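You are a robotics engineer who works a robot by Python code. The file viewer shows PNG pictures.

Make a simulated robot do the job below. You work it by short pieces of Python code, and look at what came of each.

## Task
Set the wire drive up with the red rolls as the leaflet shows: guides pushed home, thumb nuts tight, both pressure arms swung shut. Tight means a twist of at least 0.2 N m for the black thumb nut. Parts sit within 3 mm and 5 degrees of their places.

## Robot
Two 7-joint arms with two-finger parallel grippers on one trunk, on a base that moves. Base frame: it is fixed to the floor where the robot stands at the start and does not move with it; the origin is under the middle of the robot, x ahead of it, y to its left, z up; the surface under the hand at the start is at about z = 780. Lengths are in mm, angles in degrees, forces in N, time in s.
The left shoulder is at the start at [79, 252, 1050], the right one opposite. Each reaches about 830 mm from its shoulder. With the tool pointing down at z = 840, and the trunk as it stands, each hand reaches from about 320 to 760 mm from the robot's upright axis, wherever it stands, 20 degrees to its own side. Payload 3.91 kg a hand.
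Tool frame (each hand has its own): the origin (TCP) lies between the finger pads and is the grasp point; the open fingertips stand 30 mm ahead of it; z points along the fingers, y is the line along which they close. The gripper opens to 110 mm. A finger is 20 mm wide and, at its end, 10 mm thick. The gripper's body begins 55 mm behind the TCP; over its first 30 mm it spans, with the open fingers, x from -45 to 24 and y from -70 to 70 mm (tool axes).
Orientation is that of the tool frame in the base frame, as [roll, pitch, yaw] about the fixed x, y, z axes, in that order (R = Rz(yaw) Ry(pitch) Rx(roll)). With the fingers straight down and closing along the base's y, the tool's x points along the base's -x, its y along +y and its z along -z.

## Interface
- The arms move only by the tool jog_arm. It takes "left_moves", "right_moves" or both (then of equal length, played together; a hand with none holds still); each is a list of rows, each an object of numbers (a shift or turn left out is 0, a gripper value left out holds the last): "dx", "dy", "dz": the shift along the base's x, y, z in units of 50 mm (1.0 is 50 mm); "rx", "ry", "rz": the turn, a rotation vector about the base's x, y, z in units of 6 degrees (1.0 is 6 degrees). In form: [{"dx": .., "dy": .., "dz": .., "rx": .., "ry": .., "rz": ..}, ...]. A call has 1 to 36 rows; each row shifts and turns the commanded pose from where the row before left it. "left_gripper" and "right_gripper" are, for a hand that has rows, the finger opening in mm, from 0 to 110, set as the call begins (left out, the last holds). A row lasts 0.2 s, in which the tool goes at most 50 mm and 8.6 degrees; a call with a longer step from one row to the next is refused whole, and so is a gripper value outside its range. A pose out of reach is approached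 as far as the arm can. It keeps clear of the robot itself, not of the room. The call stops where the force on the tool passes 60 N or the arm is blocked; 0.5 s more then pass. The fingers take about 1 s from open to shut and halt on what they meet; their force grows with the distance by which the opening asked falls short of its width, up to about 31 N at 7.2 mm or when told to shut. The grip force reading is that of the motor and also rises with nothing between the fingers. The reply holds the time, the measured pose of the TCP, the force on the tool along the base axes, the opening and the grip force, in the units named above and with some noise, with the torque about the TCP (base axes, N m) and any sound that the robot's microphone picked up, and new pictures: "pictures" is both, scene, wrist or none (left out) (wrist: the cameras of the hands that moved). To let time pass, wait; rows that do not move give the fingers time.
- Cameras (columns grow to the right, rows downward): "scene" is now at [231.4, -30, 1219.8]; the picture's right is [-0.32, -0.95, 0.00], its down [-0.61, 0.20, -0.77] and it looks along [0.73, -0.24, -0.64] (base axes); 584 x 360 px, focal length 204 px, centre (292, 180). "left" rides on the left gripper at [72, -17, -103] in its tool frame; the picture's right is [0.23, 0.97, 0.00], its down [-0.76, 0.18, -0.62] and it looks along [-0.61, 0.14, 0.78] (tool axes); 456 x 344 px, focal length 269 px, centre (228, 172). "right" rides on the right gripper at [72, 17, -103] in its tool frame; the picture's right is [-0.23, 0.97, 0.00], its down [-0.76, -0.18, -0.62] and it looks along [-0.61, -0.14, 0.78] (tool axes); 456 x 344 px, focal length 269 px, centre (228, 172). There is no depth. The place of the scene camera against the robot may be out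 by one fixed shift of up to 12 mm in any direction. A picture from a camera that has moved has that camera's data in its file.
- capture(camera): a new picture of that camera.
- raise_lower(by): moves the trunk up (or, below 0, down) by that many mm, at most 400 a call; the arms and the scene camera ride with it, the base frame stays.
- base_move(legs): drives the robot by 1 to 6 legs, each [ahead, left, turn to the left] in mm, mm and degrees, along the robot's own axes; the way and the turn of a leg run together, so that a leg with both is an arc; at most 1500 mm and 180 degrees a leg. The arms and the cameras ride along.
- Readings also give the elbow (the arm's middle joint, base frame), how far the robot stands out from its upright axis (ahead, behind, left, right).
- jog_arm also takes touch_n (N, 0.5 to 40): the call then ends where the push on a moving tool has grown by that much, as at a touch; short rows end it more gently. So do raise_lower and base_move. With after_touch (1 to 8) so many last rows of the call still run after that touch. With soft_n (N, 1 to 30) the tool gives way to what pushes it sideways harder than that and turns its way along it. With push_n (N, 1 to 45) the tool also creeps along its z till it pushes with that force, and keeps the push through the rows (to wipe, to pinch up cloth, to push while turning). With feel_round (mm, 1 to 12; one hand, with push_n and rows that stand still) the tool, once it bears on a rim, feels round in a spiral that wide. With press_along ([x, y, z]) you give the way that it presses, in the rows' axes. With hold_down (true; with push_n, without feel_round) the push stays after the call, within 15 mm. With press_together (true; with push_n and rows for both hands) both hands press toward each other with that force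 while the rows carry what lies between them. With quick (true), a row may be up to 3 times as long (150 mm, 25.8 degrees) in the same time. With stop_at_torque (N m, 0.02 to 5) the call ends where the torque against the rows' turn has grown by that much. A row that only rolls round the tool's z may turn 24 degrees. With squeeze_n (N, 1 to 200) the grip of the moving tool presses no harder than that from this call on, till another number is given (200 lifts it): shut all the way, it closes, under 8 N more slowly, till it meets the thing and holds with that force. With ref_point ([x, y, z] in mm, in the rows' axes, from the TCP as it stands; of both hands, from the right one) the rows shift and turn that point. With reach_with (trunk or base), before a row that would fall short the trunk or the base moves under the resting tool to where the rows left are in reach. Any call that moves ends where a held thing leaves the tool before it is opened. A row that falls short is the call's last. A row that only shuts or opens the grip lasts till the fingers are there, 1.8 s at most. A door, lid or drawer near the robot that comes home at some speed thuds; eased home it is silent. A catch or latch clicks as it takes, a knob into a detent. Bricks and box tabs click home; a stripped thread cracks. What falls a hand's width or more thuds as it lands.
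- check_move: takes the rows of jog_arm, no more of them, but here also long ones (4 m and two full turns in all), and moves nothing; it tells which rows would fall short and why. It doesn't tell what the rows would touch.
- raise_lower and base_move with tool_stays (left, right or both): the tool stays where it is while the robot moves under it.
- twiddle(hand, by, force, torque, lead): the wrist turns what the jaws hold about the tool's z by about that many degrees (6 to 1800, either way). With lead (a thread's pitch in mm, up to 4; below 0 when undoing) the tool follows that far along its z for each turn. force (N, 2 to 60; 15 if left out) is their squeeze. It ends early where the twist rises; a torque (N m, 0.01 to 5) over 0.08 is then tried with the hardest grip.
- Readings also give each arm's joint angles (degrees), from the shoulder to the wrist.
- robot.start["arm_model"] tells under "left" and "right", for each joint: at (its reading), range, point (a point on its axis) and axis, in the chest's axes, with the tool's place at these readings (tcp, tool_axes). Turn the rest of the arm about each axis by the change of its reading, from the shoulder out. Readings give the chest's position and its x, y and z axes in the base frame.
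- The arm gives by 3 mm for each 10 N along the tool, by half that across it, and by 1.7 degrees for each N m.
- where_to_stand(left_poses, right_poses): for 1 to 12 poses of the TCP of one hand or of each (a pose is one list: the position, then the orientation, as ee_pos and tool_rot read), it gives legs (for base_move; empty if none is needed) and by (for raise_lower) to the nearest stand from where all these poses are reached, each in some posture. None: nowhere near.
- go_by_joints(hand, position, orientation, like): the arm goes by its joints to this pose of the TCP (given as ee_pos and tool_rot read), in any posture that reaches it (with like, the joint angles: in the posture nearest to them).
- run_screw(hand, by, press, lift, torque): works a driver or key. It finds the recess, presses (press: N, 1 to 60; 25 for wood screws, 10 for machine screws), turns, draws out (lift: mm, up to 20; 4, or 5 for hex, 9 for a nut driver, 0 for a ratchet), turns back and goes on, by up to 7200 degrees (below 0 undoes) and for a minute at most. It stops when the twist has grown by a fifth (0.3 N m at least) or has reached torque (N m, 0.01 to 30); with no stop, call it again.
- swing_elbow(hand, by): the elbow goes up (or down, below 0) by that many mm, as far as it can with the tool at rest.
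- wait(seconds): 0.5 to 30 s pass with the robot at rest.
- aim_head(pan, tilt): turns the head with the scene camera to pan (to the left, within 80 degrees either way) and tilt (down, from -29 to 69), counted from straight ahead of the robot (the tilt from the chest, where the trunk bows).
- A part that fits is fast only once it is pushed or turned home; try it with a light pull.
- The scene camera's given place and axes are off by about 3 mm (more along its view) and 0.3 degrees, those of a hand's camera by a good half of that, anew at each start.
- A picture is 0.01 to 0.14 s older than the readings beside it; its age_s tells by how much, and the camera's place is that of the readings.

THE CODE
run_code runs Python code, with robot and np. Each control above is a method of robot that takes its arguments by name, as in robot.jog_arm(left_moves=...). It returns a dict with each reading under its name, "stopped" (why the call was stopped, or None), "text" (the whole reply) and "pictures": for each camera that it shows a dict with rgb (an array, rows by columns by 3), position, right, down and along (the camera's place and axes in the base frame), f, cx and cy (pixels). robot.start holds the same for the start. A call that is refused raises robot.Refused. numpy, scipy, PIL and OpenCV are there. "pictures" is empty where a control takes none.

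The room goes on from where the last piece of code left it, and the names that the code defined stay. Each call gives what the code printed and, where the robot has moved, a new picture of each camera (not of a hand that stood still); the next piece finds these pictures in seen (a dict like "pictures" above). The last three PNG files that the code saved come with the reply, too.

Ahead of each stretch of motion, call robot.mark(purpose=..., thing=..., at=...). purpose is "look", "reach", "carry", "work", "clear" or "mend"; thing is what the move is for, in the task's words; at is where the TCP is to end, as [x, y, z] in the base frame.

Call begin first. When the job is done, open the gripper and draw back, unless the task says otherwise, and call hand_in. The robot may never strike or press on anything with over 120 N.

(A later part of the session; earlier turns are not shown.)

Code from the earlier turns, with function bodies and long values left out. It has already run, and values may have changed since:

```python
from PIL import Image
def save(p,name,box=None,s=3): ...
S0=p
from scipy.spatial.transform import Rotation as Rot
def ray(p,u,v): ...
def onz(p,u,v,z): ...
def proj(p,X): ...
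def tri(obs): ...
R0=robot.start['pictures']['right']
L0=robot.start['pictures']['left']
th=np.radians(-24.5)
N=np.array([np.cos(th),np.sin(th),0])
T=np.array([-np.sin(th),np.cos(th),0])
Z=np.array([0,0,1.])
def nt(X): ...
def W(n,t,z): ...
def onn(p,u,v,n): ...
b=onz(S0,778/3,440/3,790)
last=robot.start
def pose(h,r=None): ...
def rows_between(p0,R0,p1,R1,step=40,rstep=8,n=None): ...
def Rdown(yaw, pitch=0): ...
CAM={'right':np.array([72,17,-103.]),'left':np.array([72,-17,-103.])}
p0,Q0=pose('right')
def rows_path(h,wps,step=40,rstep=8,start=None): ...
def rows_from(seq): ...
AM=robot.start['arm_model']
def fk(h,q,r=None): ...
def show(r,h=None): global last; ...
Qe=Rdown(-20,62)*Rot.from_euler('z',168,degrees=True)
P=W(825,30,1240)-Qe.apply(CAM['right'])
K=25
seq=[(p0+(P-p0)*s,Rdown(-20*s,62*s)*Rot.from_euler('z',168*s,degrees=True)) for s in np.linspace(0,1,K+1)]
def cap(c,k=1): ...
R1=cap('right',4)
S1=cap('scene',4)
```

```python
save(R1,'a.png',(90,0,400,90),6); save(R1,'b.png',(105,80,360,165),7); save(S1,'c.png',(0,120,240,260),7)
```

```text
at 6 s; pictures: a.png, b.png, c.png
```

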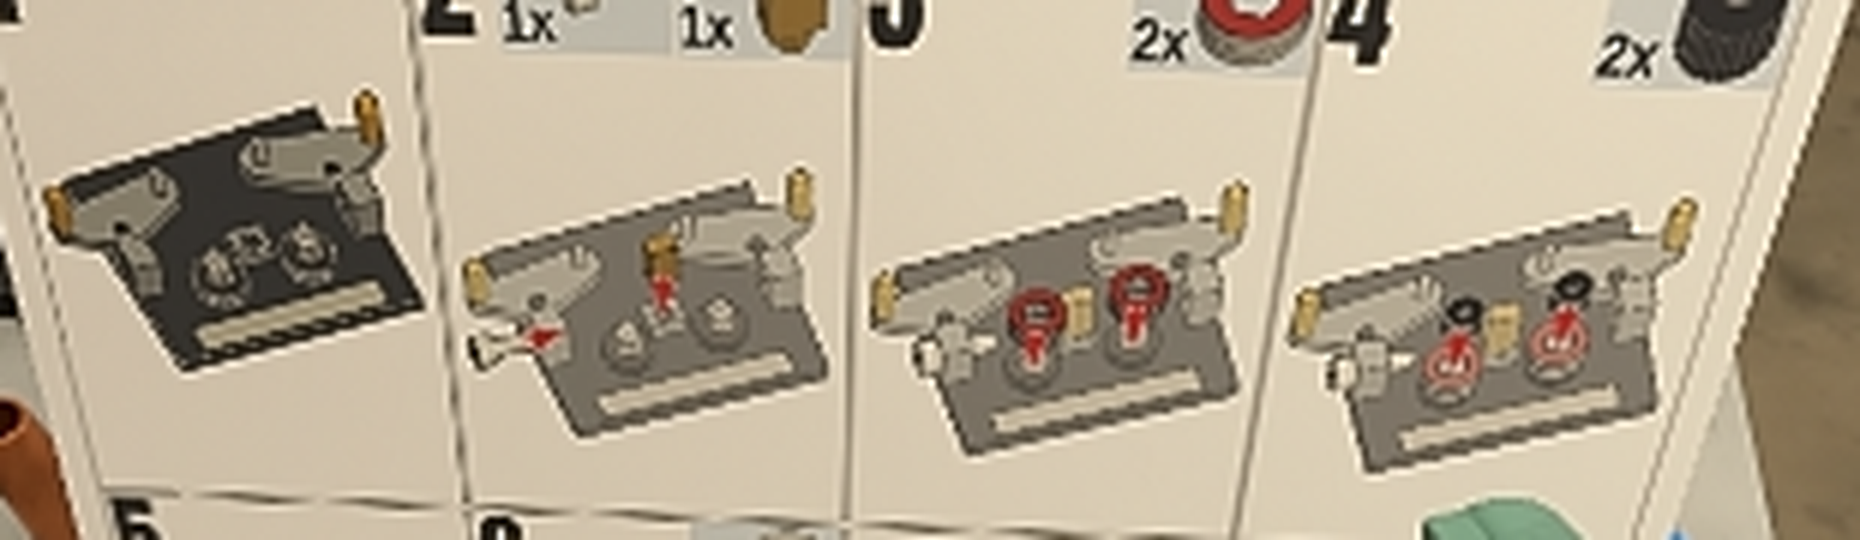

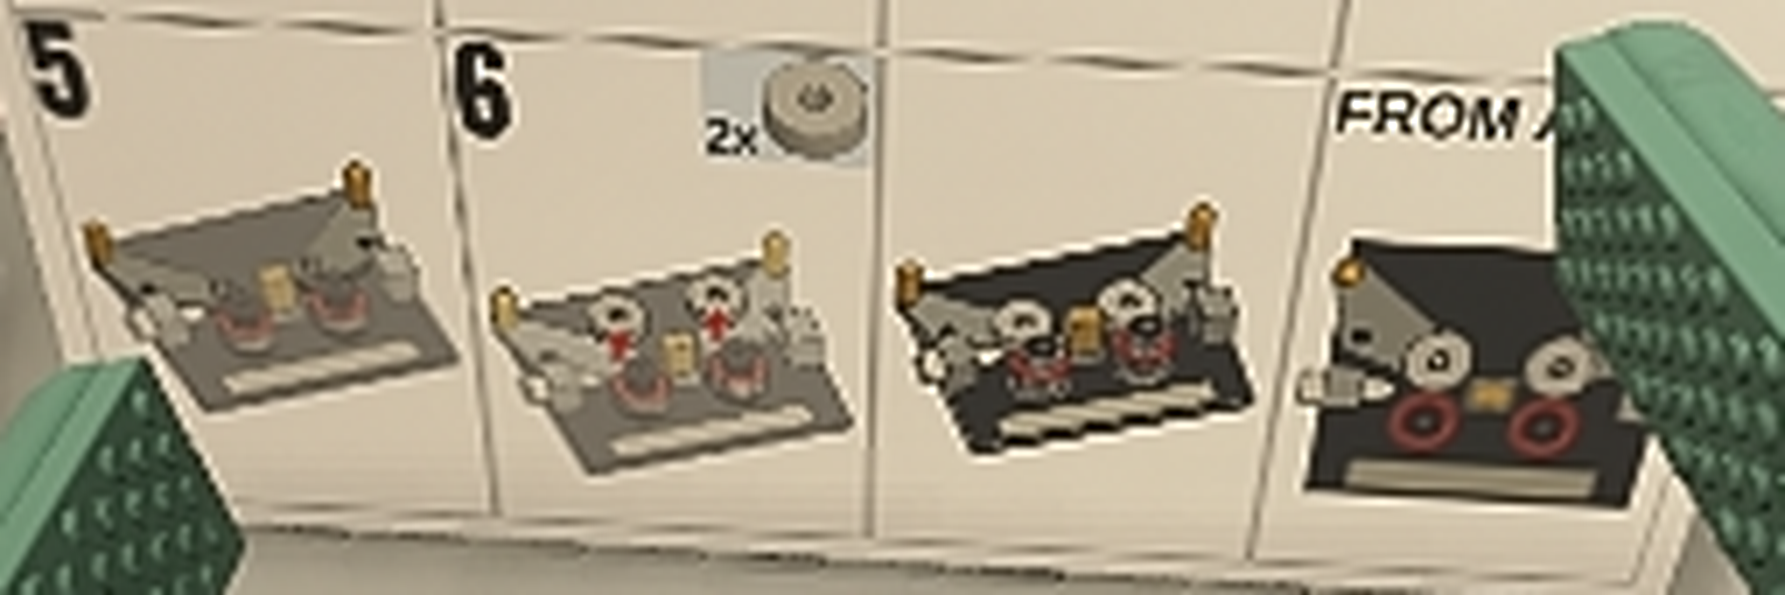

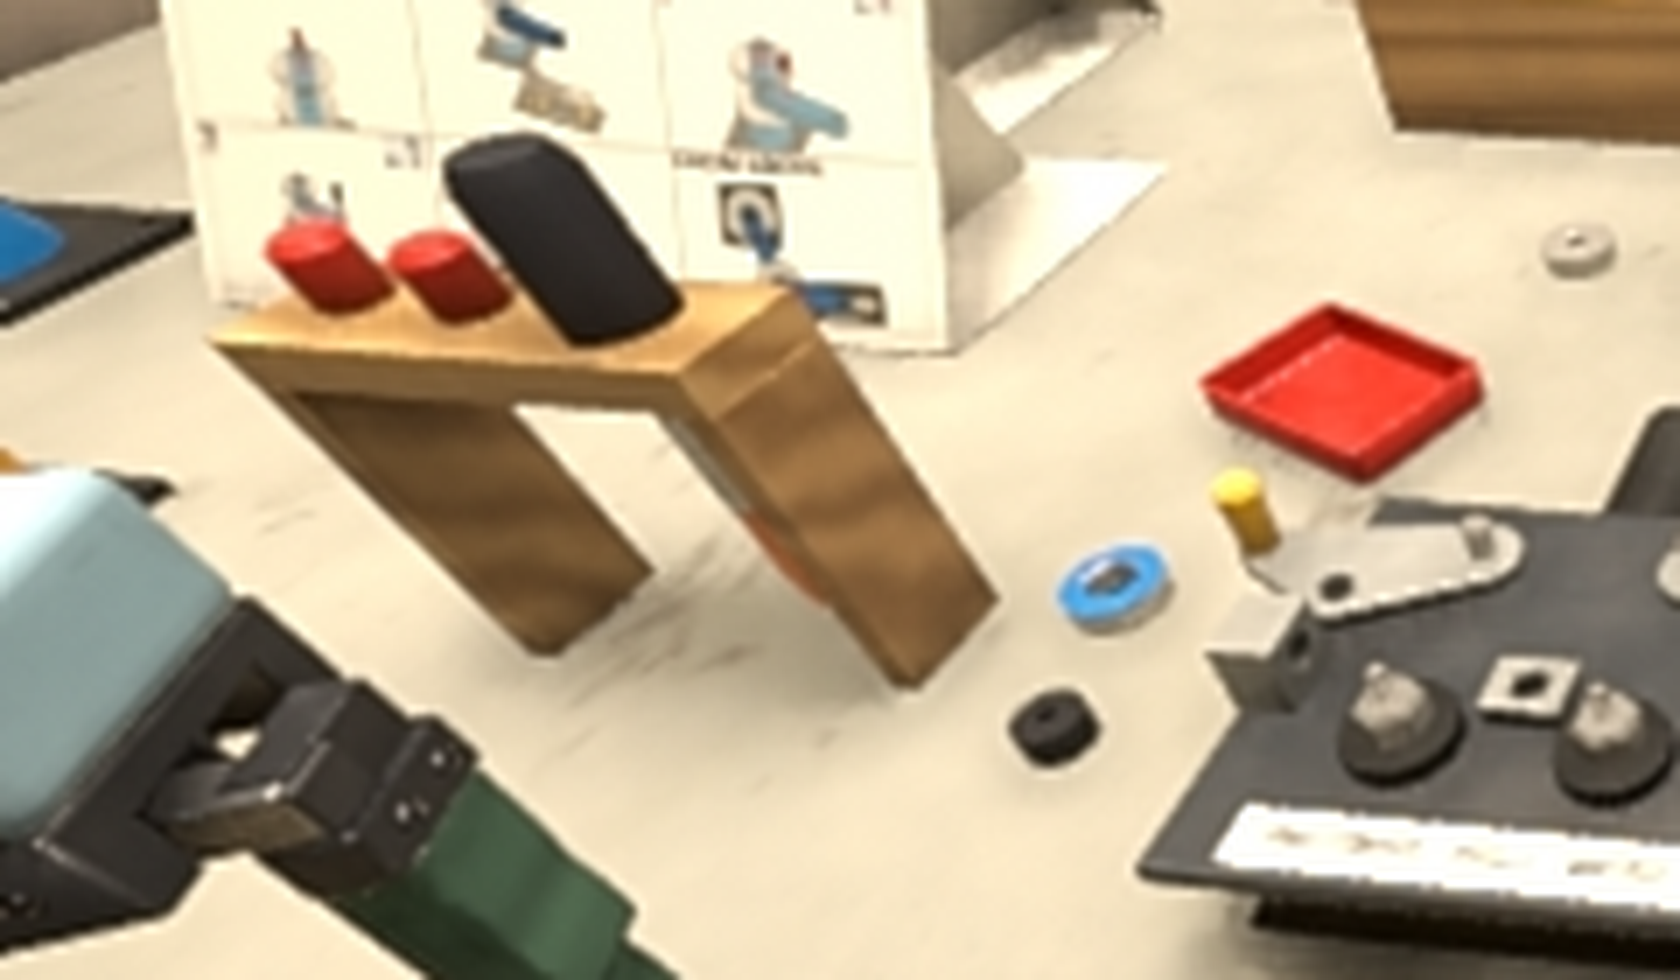

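```python
print(last['text'])
print('blue2',nt(onz(R1,368,95,790)),'bush',nt(onz(R1,172,178,790)),'leaf',nt(onz(R1,342,165,780)))
robot.mark(purpose='look',thing='second red roll',at=last['right_ee_pos'])
r=show(robot.aim_head(pan=20,tilt=38))
S2=cap('scene',4); save(S2,'s2.png')
```

```text
time_s: 5.5
left_ee_pos: [435.4, 233.4, 990.0]
left_tool_rot: [180.0, 0.0, -179.9]
left_contact_force: [-0.3, -0.7, -0.1]
left_ft_torque: [-0.02, 0.0, 0.03]
left_finger_gap: 109.8
left_grasp_force: 0.0
left_joint angles: [117.8, 48.6, -59.3, 118.5, 100.3, -115.1, 71.3]
left_elbow: [321.5, 485.1, 1047.3]
right_ee_pos: [817.1, -331.2, 1128.3]
right_tool_rot: [159.2, -59.8, 3.9]
right_contact_force: [-0.8, 0.3, -0.8]
right_ft_torque: [-0.02, 0.03, 0.03]
right_finger_gap: 110.0
right_grasp_force: 0.1
right_joint angles: [134.0, 25.8, -77.9, 50.5, -136.8, 64.5, 36.2]
right_elbow: [383.4, -368.6, 1117.6]
right joints allow a turn about the tool's z of: [150.0, -220.0]
trunk travel left (down, up): [-312.0, 202.0]
robot x, y, heading: [-0.8, -1.1, -0.1]
stands out: [862.0, 314.0, 560.0, 441.0]
chest position: [61.2, -0.4, 1061.1]
chest axes: [[0.8394, -0.0001, -0.5435], [0.0, 1.0, -0.0002], [0.5435, 0.0001, 0.8394]]
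head pan, tilt: [-18.6, 39.9]
blue2 [1209.5 -222.   790. ] bush [1001.6  156.6  790. ] leaf [1050.6 -157.3  780. ]
t 7.0 stopped: None
left [435.3, 233.2, 990.1] nt [299.4 392.7 990.1] [180.0, 0.0, -179.9] F [-0.4, 0.1, -0.6] M [0.03, -0.01, -0.02] gap 109.8 0.0 q [117.8, 48.6, -59.3, 118.5, 100.4, -115.1, 71.3]
right [816.8, -331.7, 1127.8] nt [ 880.8   36.9 1127.8] [158.9, -59.7, 4.1] F [0.2, -0.1, -0.1] M [-0.02, 0.03, -0.05] gap 110.0 0.1 q [134.0, 25.9, -78.0, 50.7, -136.9, 64.5, 36.1]
at 7 s; pictures: scene, s2.png
```

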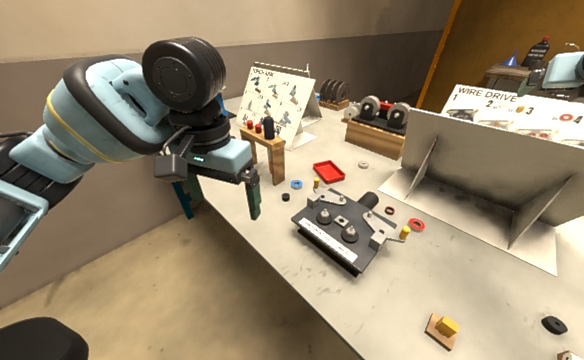

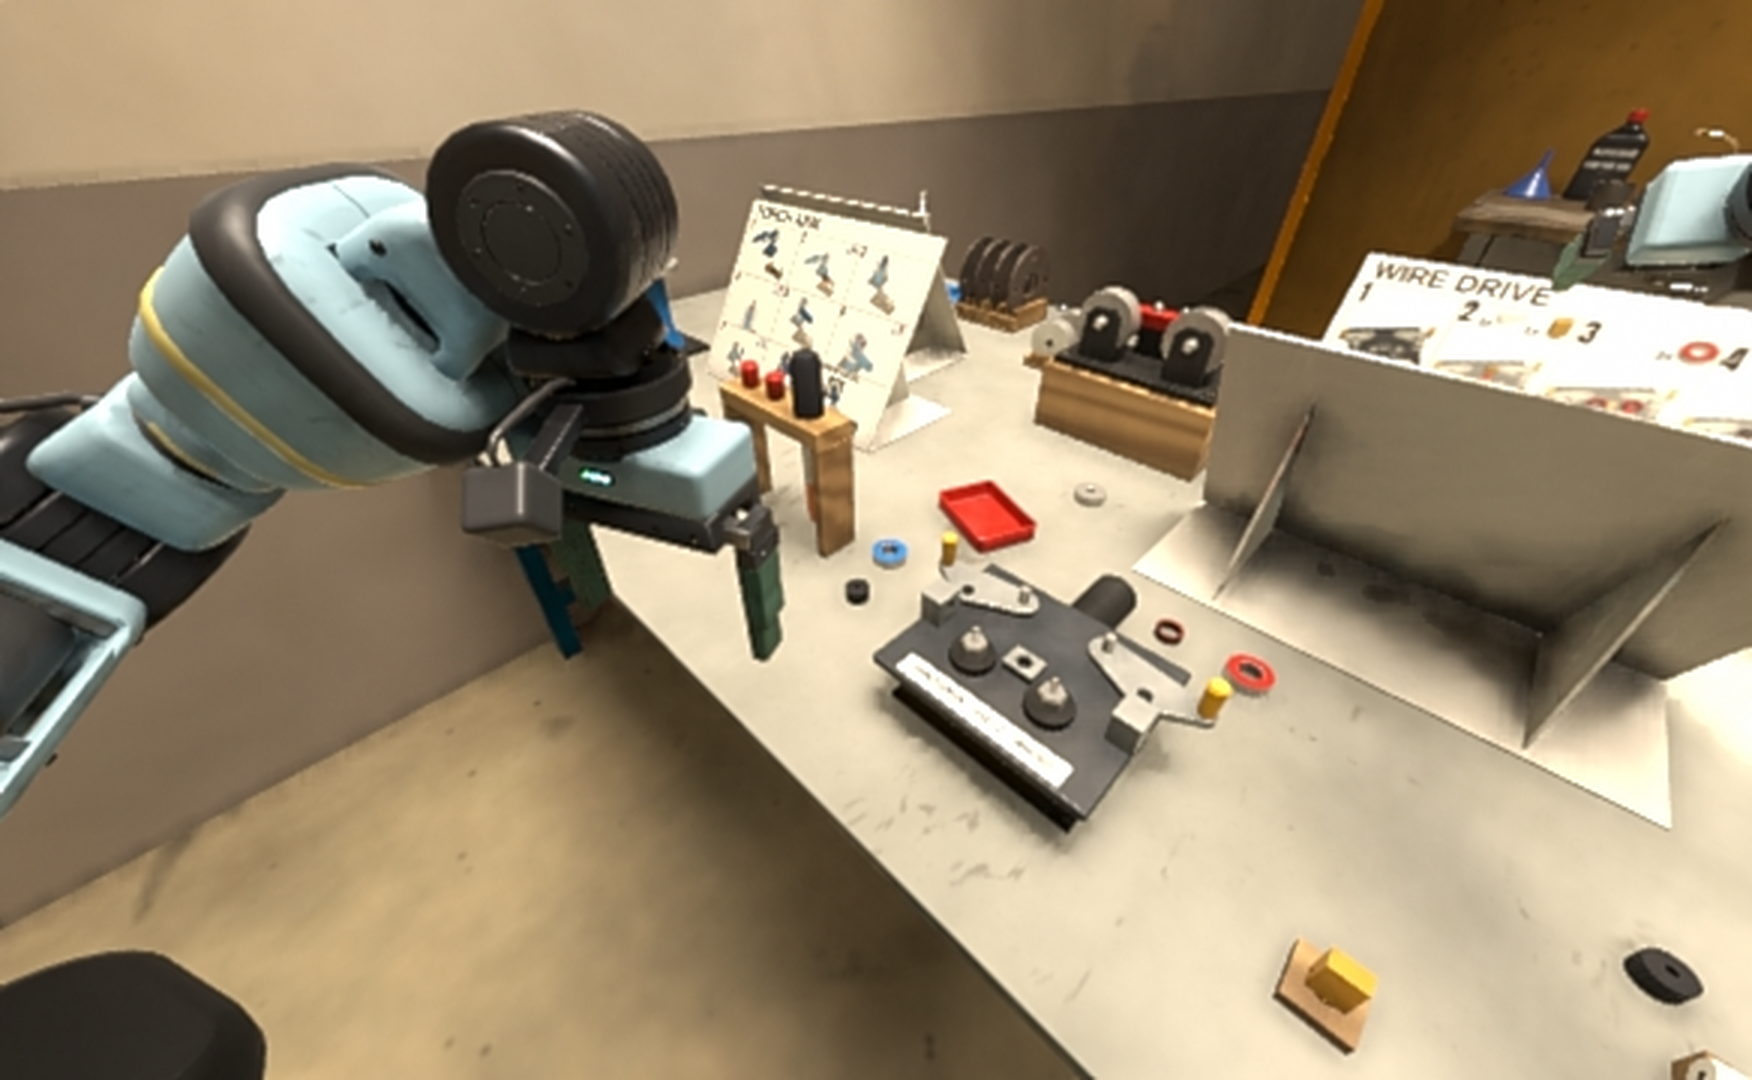

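```python
def T3(name,*obs,s=3):
    X,e=tri([(p,u/s,v/s) for p,u,v in obs]); print(name,X,'nt',nt(X),e); return X
T3('plFL',(L0,414,443),(S1,487,734),(S2,874,656))
T3('cblockFR',(L0,28,425),(S1,667,670),(S2,1032,680))
T3('nutR',(R0,413,545),(S1,1126,631),(S2,1671,970))
T3('brass top',(R0,706,385),(S1,974,746),(S2,1348,965))
T3('wood FL',(R0,752,322),(S1,943,795),(S2,1275,987))
T3('washer',(R0,266,66),(S1,1296,936))
T3('rblock FR',(R0,1005,535),(S1,775,661),(S2,1136,734))
from PIL import ImageDraw
def grid(p,name,box,s=10,marks=[],g=10):
    im=Image.fromarray(np.clip(np.asarray(p['rgb']),0,255).astype(np.uint8)).crop(box)
    im=im.resize((im.width*s,im.height*s),Image.BICUBIC); d=ImageDraw.Draw(im)
    for u in range((box[0]//g+1)*g,box[2],g):
        x=(u-box[0])*s; d.line([x,0,x,8],fill='cyan'); d.text((x+2,8),str(u),fill='cyan')
    for v in range((box[1]//g+1)*g,box[3],g):
        y=(v-box[1])*s; d.line([0,y,8,y],fill='cyan'); d.text((10,y-4),str(v),fill='cyan')
    for m in marks:
        m=np.atleast_2d(m); uv=[tuple((proj(p,X)-box[:2])*s) for X in m]
        if len(uv)==1:
            x,y=uv[0]; d.line([x-5,y,x+5,y],fill='lime'); d.line([x,y-5,x,y+5],fill='lime')
        else: d.line(uv,fill='lime')
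    if name: im.save(name)
    return im
grid(S1,'a.png',(360,195,420,250),18); grid(R0,'b.png',(80,120,160,195),12)
for yaw in (65.5,-114.5):
    Q=Rdown(yaw).as_euler('xyz',degrees=True).tolist()
    a=[448,-355,830]+Q; b=W(555,450,860).tolist()+Q
    for ps in ([a],[b],[a,b]): print(yaw,robot.where_to_stand(right_poses=ps)['text'])
```

```text
plFL [554.9 154.2 832. ] nt [441.  370.4 832. ] [array([-0.2, -0.2]), array([ 0.6, -0.2]), array([-0.5, -0.2])]
cblockFR [561.3  26.  849. ] nt [500.  256.4 849. ] [array([ 0.7, -3.6]), array([ 0.2, -1.3]), array([-0.3, -0.6])]
nutR [ 534.1 -389.1  773.3] nt [ 647.4 -132.6  773.3] [array([ 0.5, -1.9]), array([ 0.5, -1. ]), array([-0.6, -0.9])]
brass top [ 452.3 -184.3  800.7] nt [488.   19.9 800.7] [array([ 0.2, -0.8]), array([ 0.5, -0.5]), array([-0.6, -0.5])]
wood FL [ 440.6 -156.3  765.7] nt [465.8  40.5 765.7] [array([ 0.3, -0.8]), array([ 0.5, -0.8]), array([-0.7, -0.2])]
washer [ 279.4 -354.3  736.9] nt [ 401.2 -206.5  736.9] [array([0.7, 0.9]), array([0.6, 0.5])]
rblock FR [540.  -52.2 849.5] nt [513.1 176.4 849.5] [array([-0.1, -2.1]), array([-0. , -0.1]), array([ 0.5, -1.3])]
65.5 legs: []
by: 0.0
65.5 legs: [[225.0, 150.0, 0.0]]
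by: 0.0
65.5 legs: [[225.0, 150.0, 0.0]]
by: 0.0
-114.5 legs: []
by: 0.0
-114.5 legs: [[225.0, 150.0, 0.0]]
by: 0.0
-114.5 legs: [[225.0, 150.0, 0.0]]
by: 0.0
at 7 s; pictures: scene, a.png, b.png
```

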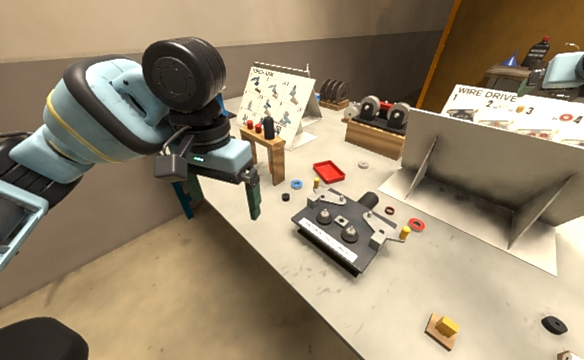

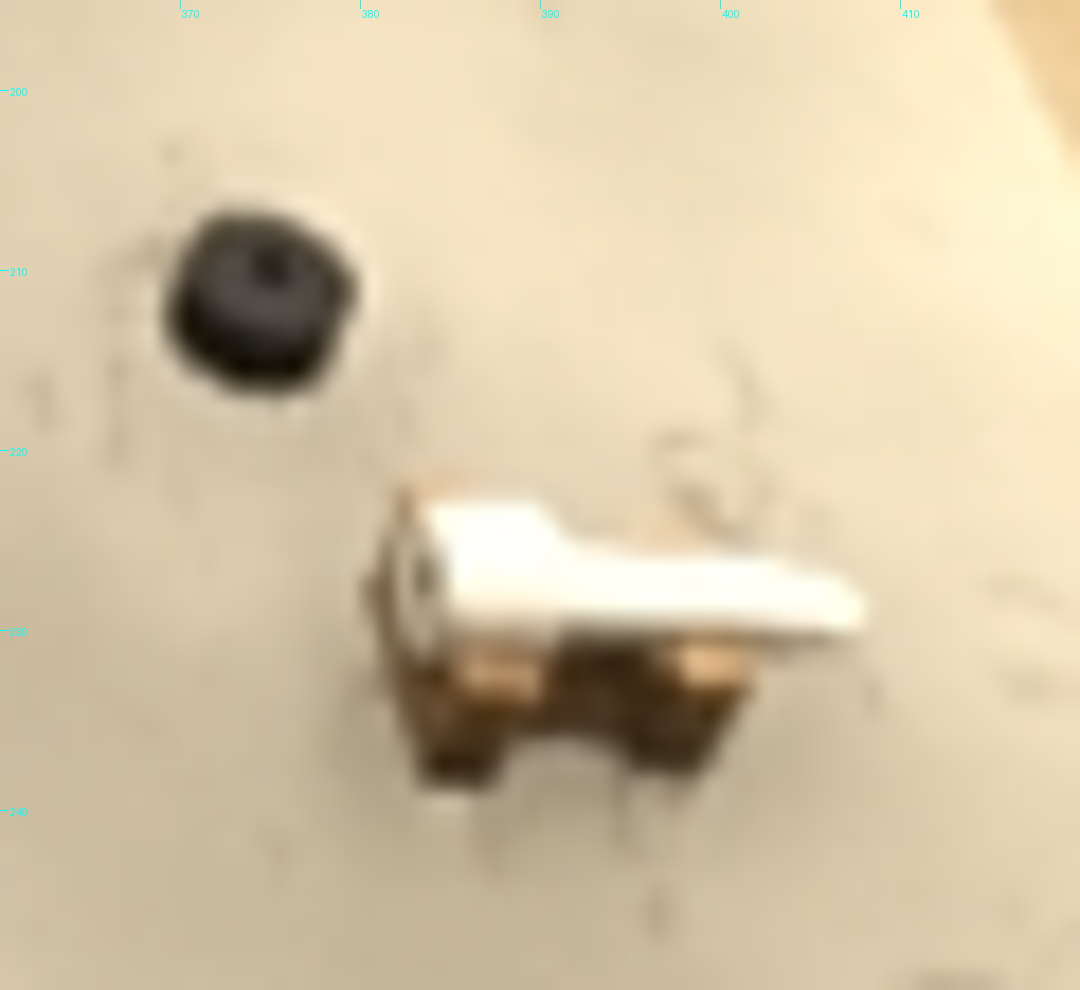

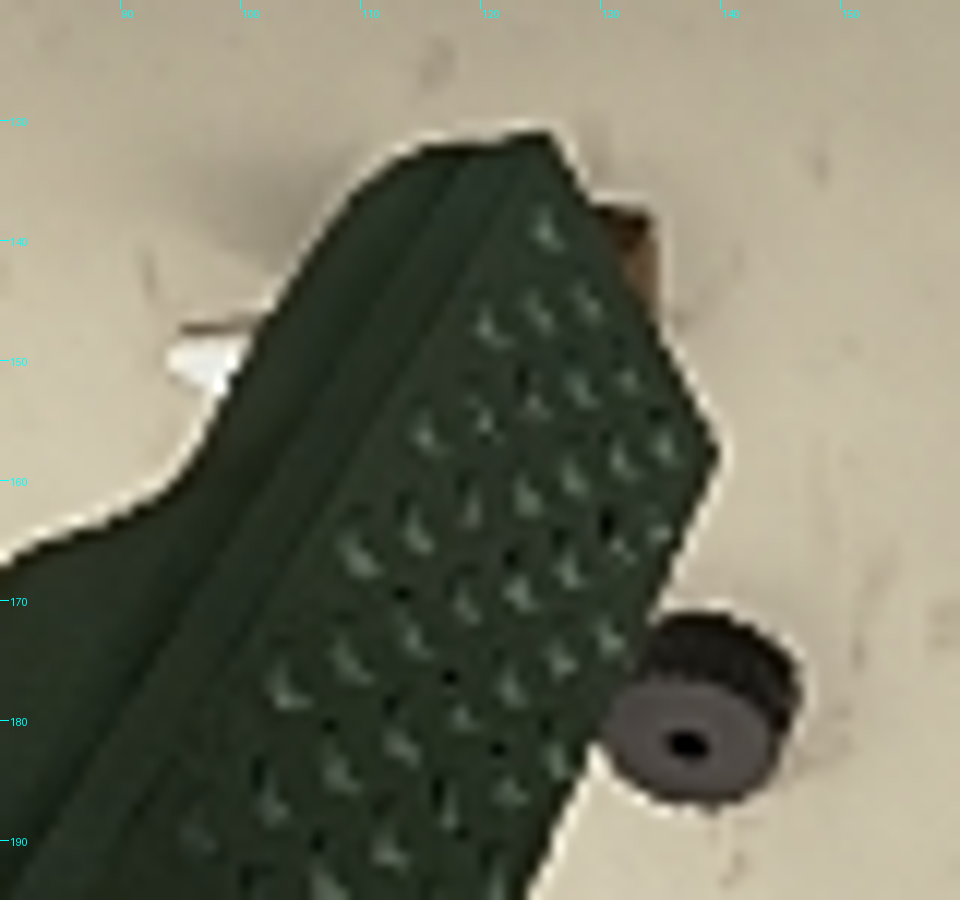

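```python
def fingers(h,r,gap=None):
    p,Q=pose(h,r); g=(gap or r[h+'_finger_gap'])/2; out=[]
    for s in (1,-1):
        out.append(p+Q.apply([[10,s*g,0],[10,s*g,30],[-10,s*g,30],[-10,s*g,0]]))
        out.append(p+Q.apply([[10,s*g,30],[10,s*(g+10),30],[-10,s*(g+10),30],[-10,s*g,30]]))
    return out
def side(ims,name):
    w=sum(i.width for i in ims); h=max(i.height for i in ims); o=Image.new('RGB',(w,h)); x=0
    for i in ims: o.paste(i,(x,0)); x+=i.width
    o.save(name)
st=robot.start
side([grid(S0,None,(300,220,350,280),10,fingers('right',st)),grid(S0,None,(400,190,450,250),10,fingers('right',st)),grid(S0,None,(60,230,110,290),10,fingers('left',st)),grid(S2,None,(235,175,275,235),10,fingers('left',st))],'a.png')
grid(R0,'b.png',(80,60,400,220),5,fingers('right',st))
grid(L0,'c.png',(50,60,400,220),5,fingers('left',st))
```

```text
at 7 s; pictures: a.png, b.png, c.png
```

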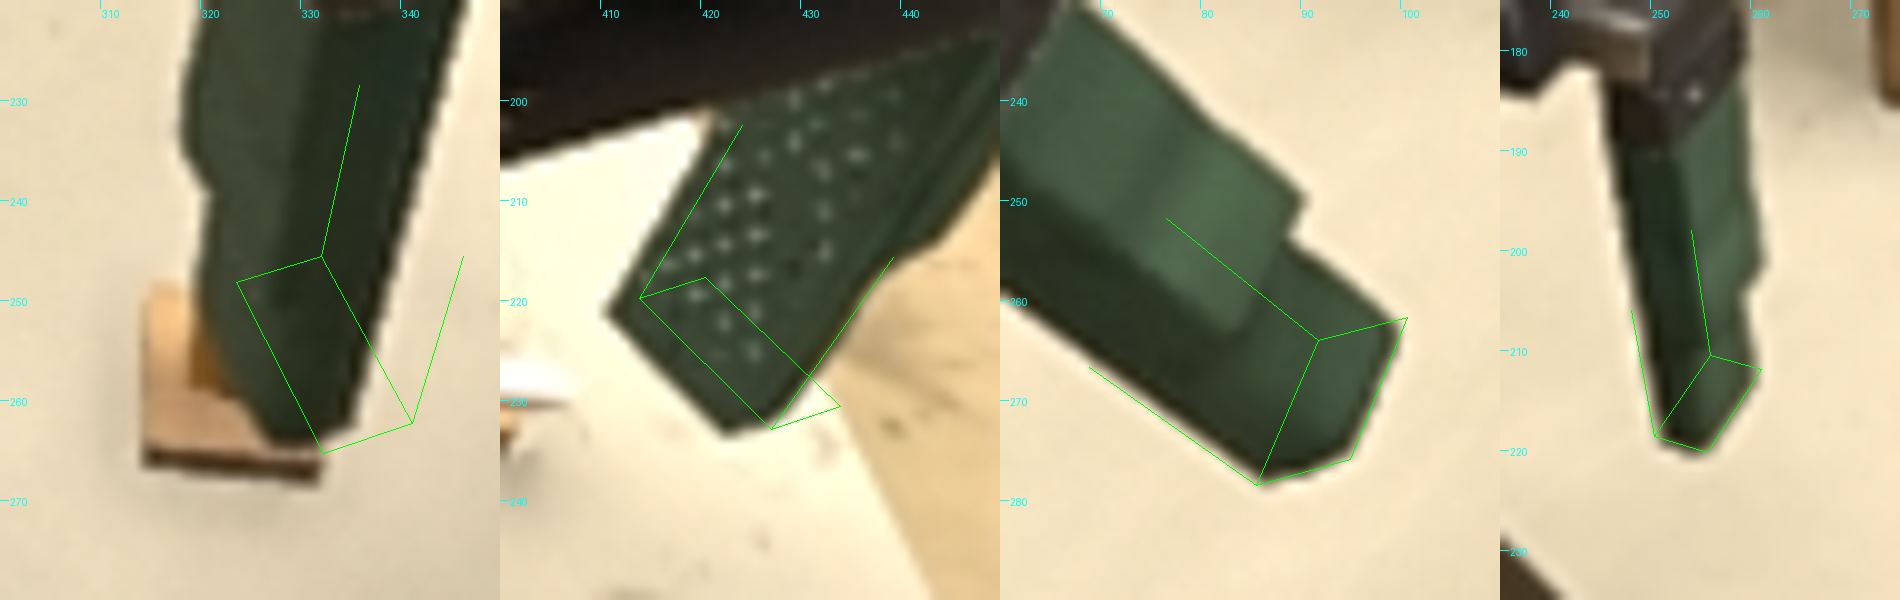

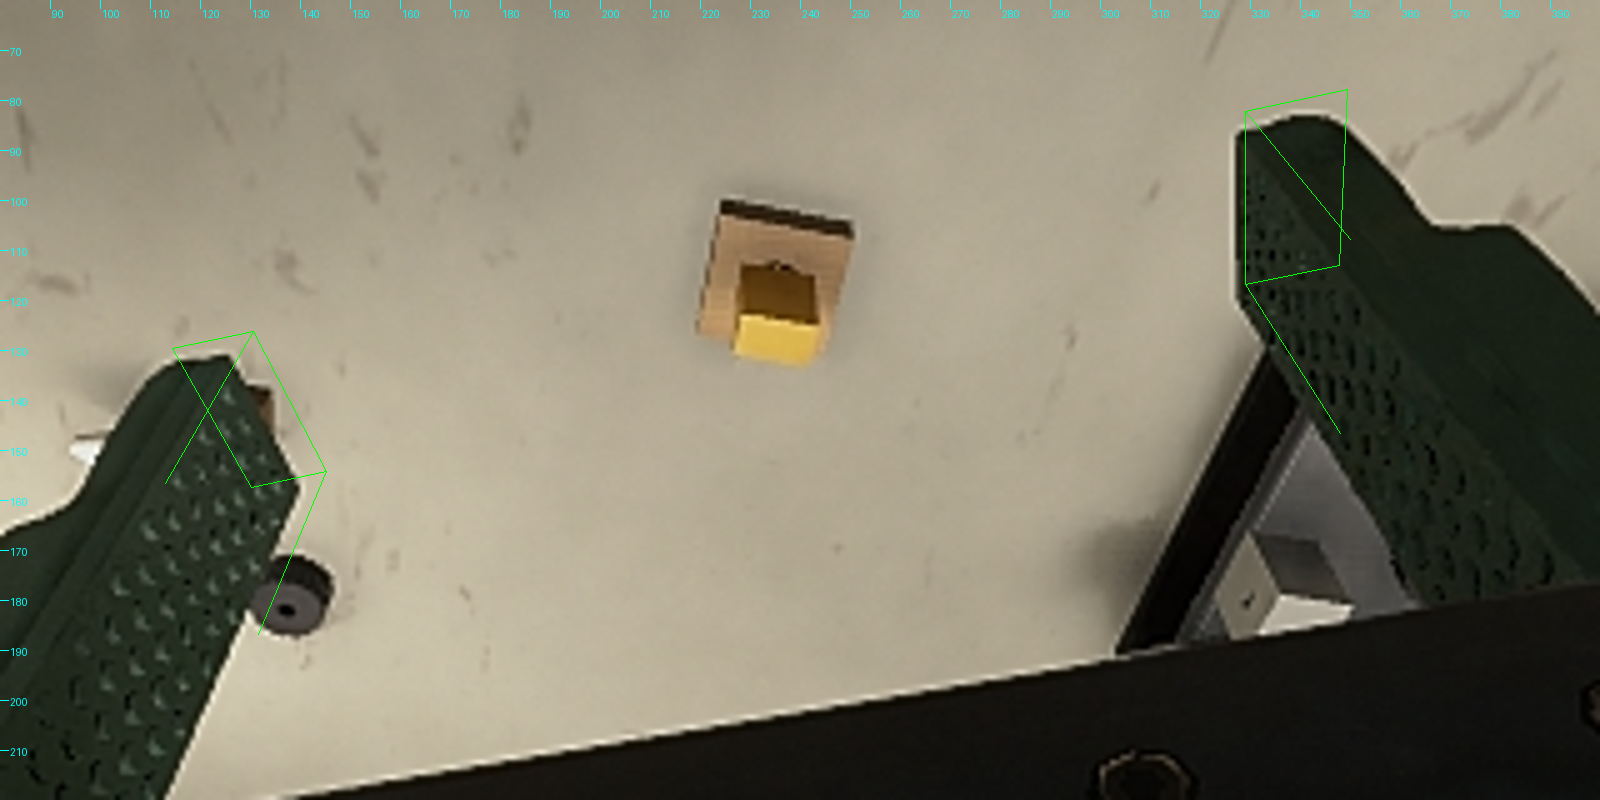

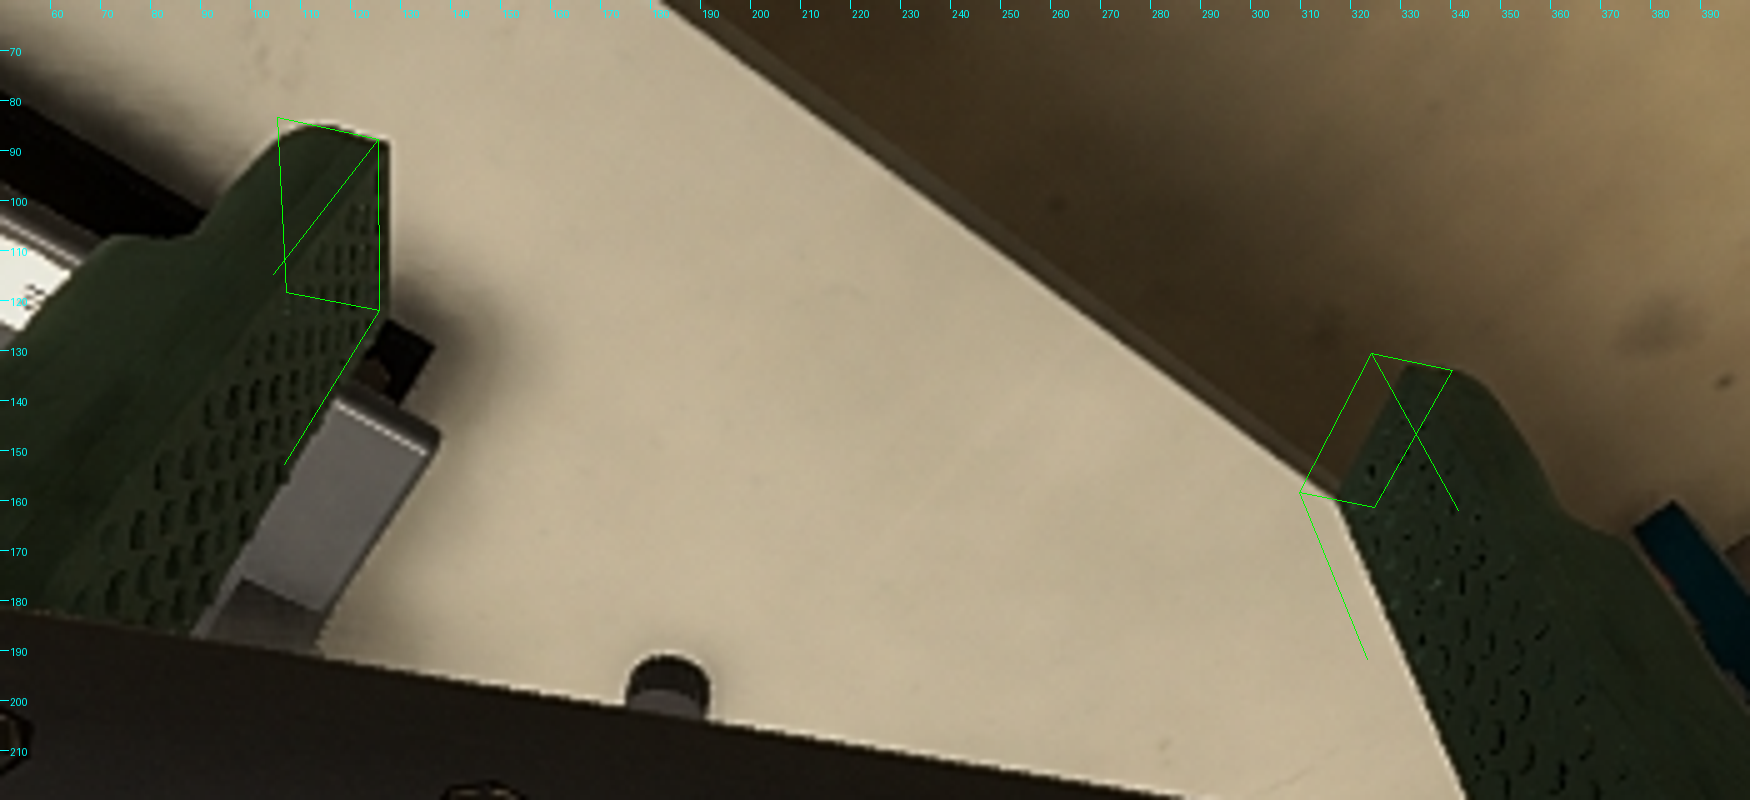

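```python
import cv2
def ortho(p,n0,n1,t0,t1,z,res=1.0):
    ns=n1-(np.arange(int((n1-n0)/res))+.5)*res; ts=t1-(np.arange(int((t1-t0)/res))+.5)*res
    tt,nn=np.meshgrid(ts,ns); X=nn[...,None]*N+tt[...,None]*T+z*Z-p['position']
    a=X@p['along']; a=np.where(a>1,a,1e-3)
    u=p['cx']+p['f']*(X@p['right'])/a-.5; v=p['cy']+p['f']*(X@p['down'])/a-.5
    im=cv2.remap(np.asarray(p['rgb']).astype(np.float32),np.clip(u,-9,999).astype(np.float32),np.clip(v,-9,999).astype(np.float32),cv2.INTER_CUBIC)
    im=Image.fromarray(np.clip(im,0,255).astype(np.uint8)); d=ImageDraw.Draw(im)
    g=100 if res>=1 else 10
    for t in range(int(t0//g+1)*g,int(t1),g): x=(t1-t)/res; d.line([x,0,x,8],fill='cyan'); d.text((x+2,8),str(t),fill='cyan')
    for n in range(int(n0//g+1)*g,int(n1),g): y=(n1-n)/res; d.line([0,y,8,y],fill='cyan'); d.text((10,y-4),str(n),fill='cyan')
    return im
ortho(S1,300,2000,-350,1800,780,1.5).save('a.png');ortho(R1,300,2000,-350,1800,780,1.5).save('b.png')
grid(S1,'c.png',(120,55,270,170),10)
```

```text
at 7 s; pictures: a.png, b.png, c.png
```

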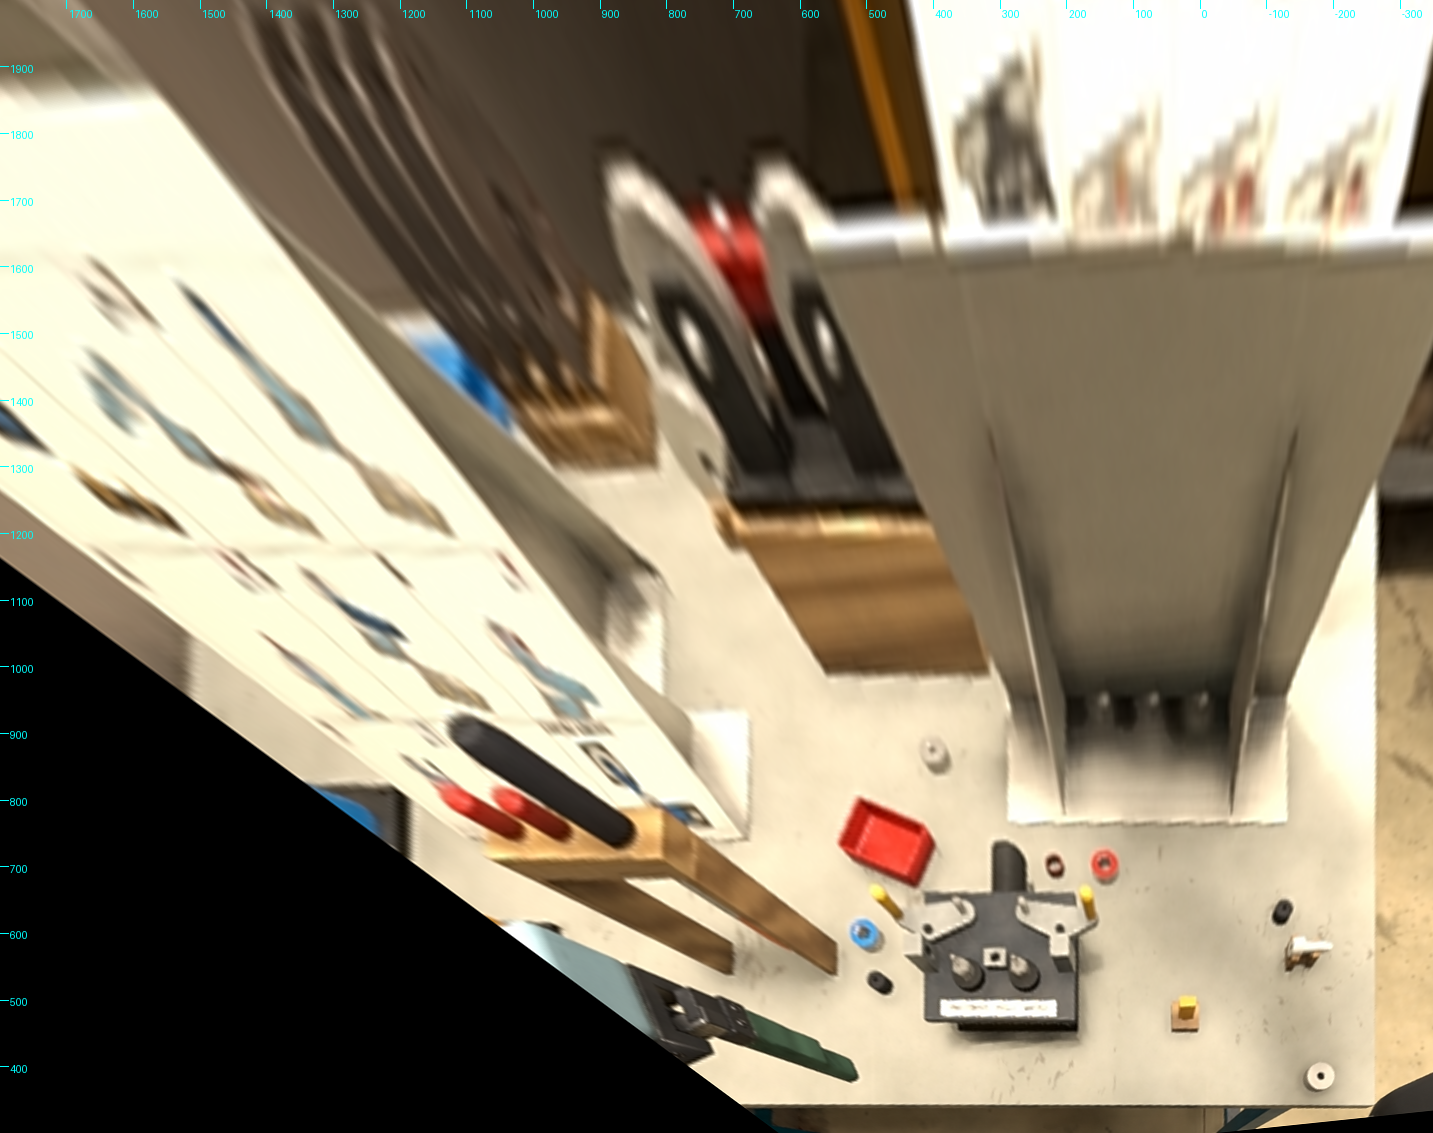

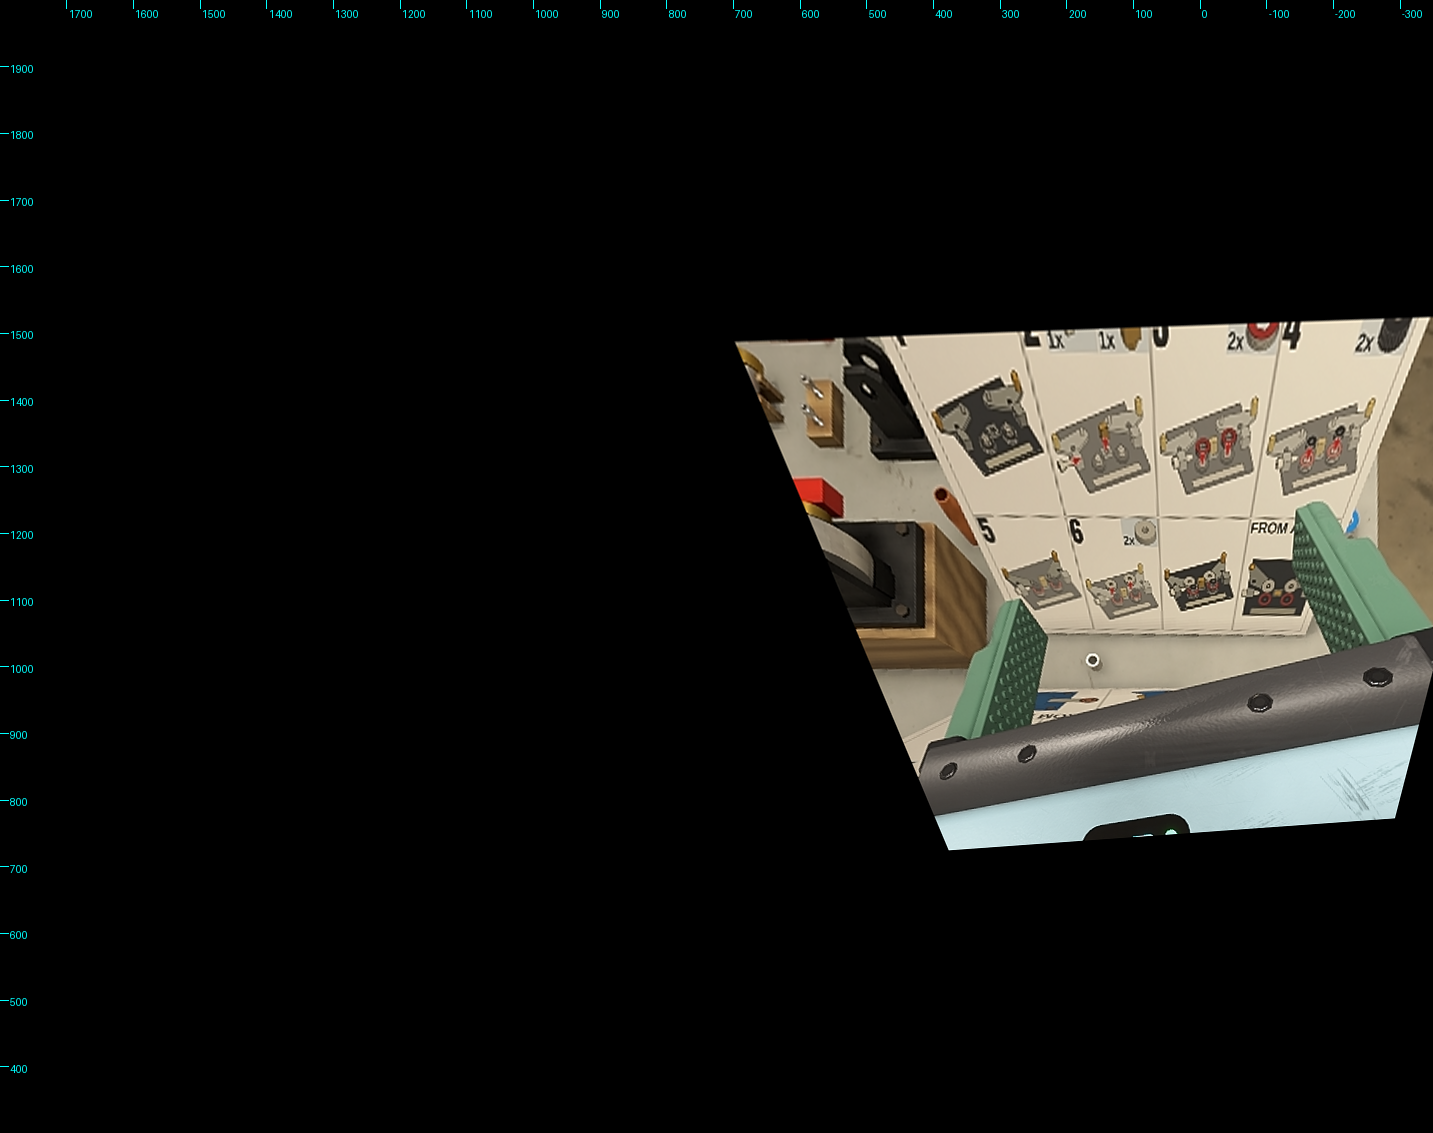

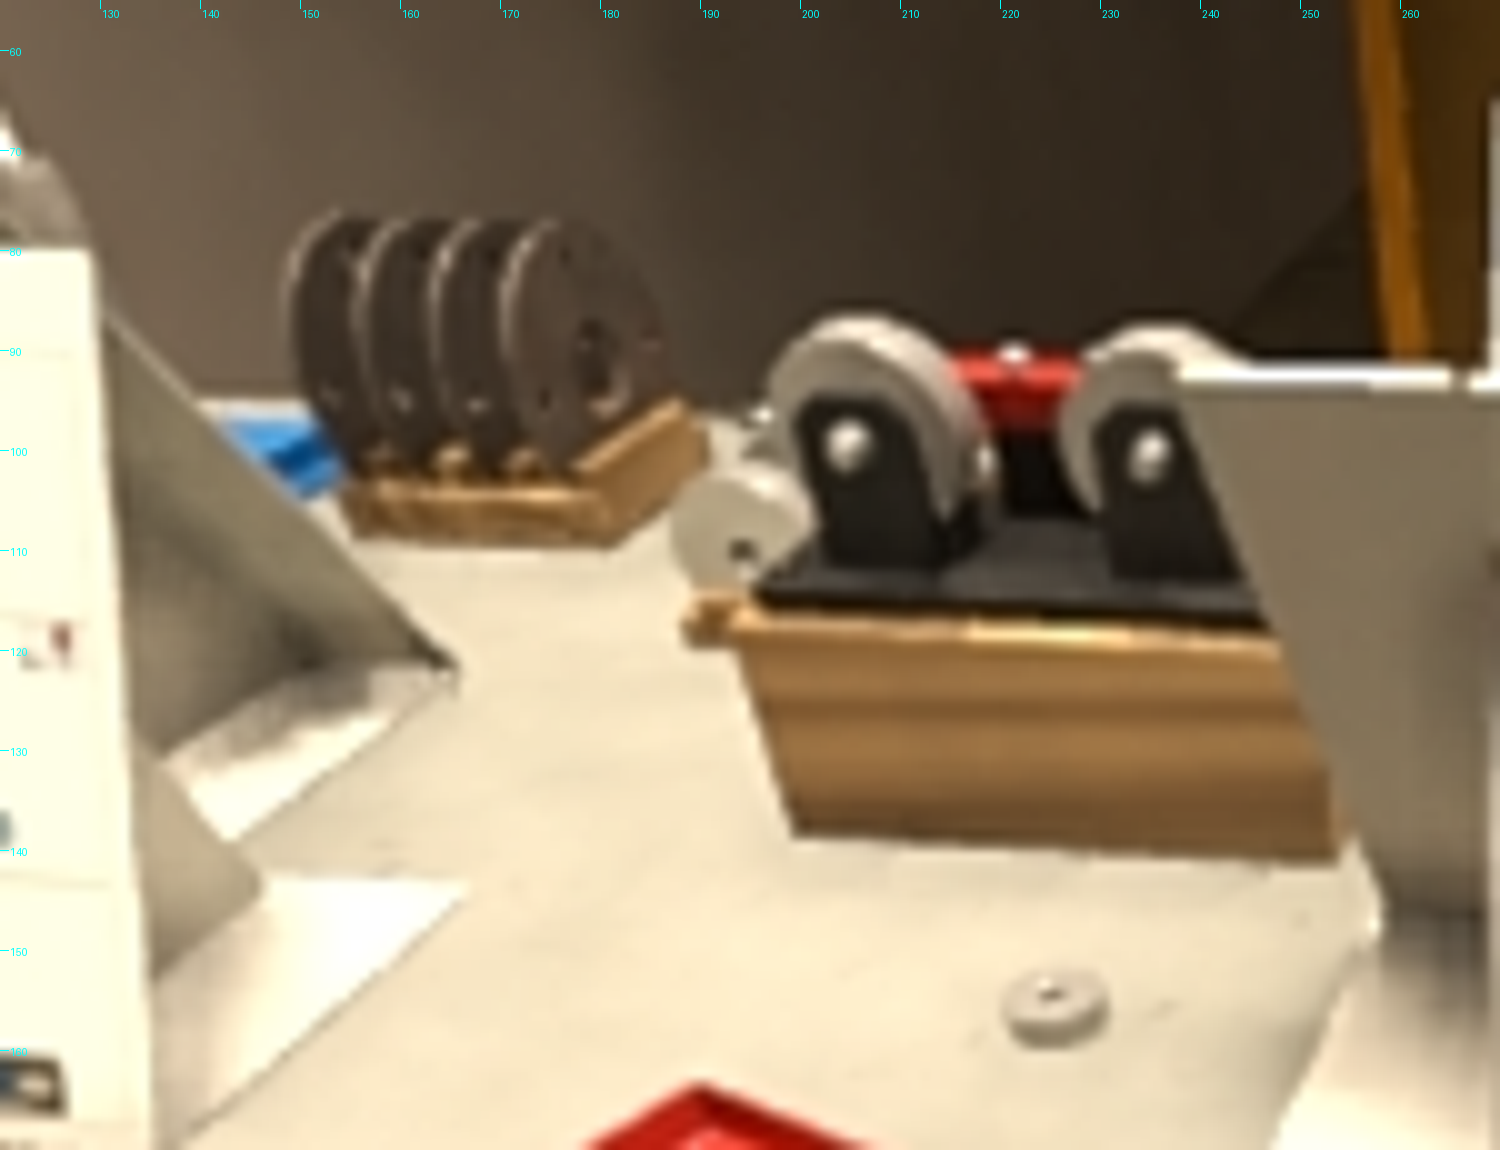

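```python
PICS={}
def snap(c,name,k=3):
    p=cap(c,k); p['cam']=c
    if c!='scene': p['tool']=pose(c); p['gap']=last[c+'_finger_gap']
    p['base']=last['robot x, y, heading']; PICS[name]=p; return p
Qe=Rdown(5,66)*Rot.from_euler('z',168,degrees=True); P=W(790,-330,1330)-Qe.apply(CAM['right'])
rows=rows_path('right',[(P,Qe)])
c=robot.check_move(right_moves=rows)['text']; print(P,c)
if c.startswith('every'):
    robot.mark(purpose='look',thing='second red roll',at=P.tolist())
    show(robot.jog_arm(right_moves=rows),'right')
    R2=snap('right','R2'); save(R2,'r.png',None,4)
```

```text
[ 645.6 -620.7 1220.5] every row is in reach
t 9.2 stopped: None
right [645.7, -622.6, 1221.4] nt [ 845.8 -298.8 1221.4] [154.4, -63.4, 33.3] F [-0.4, 0.1, -0.2] M [-0.01, 0.0, 0.02] gap 110.0 0.0 q [138.8, 61.7, -58.2, 50.2, -93.2, 66.9, -32.5]
   right joints allow a turn about the tool's z of : [200.0, -140.0]
at 9 s; pictures: scene, right, r.png
```

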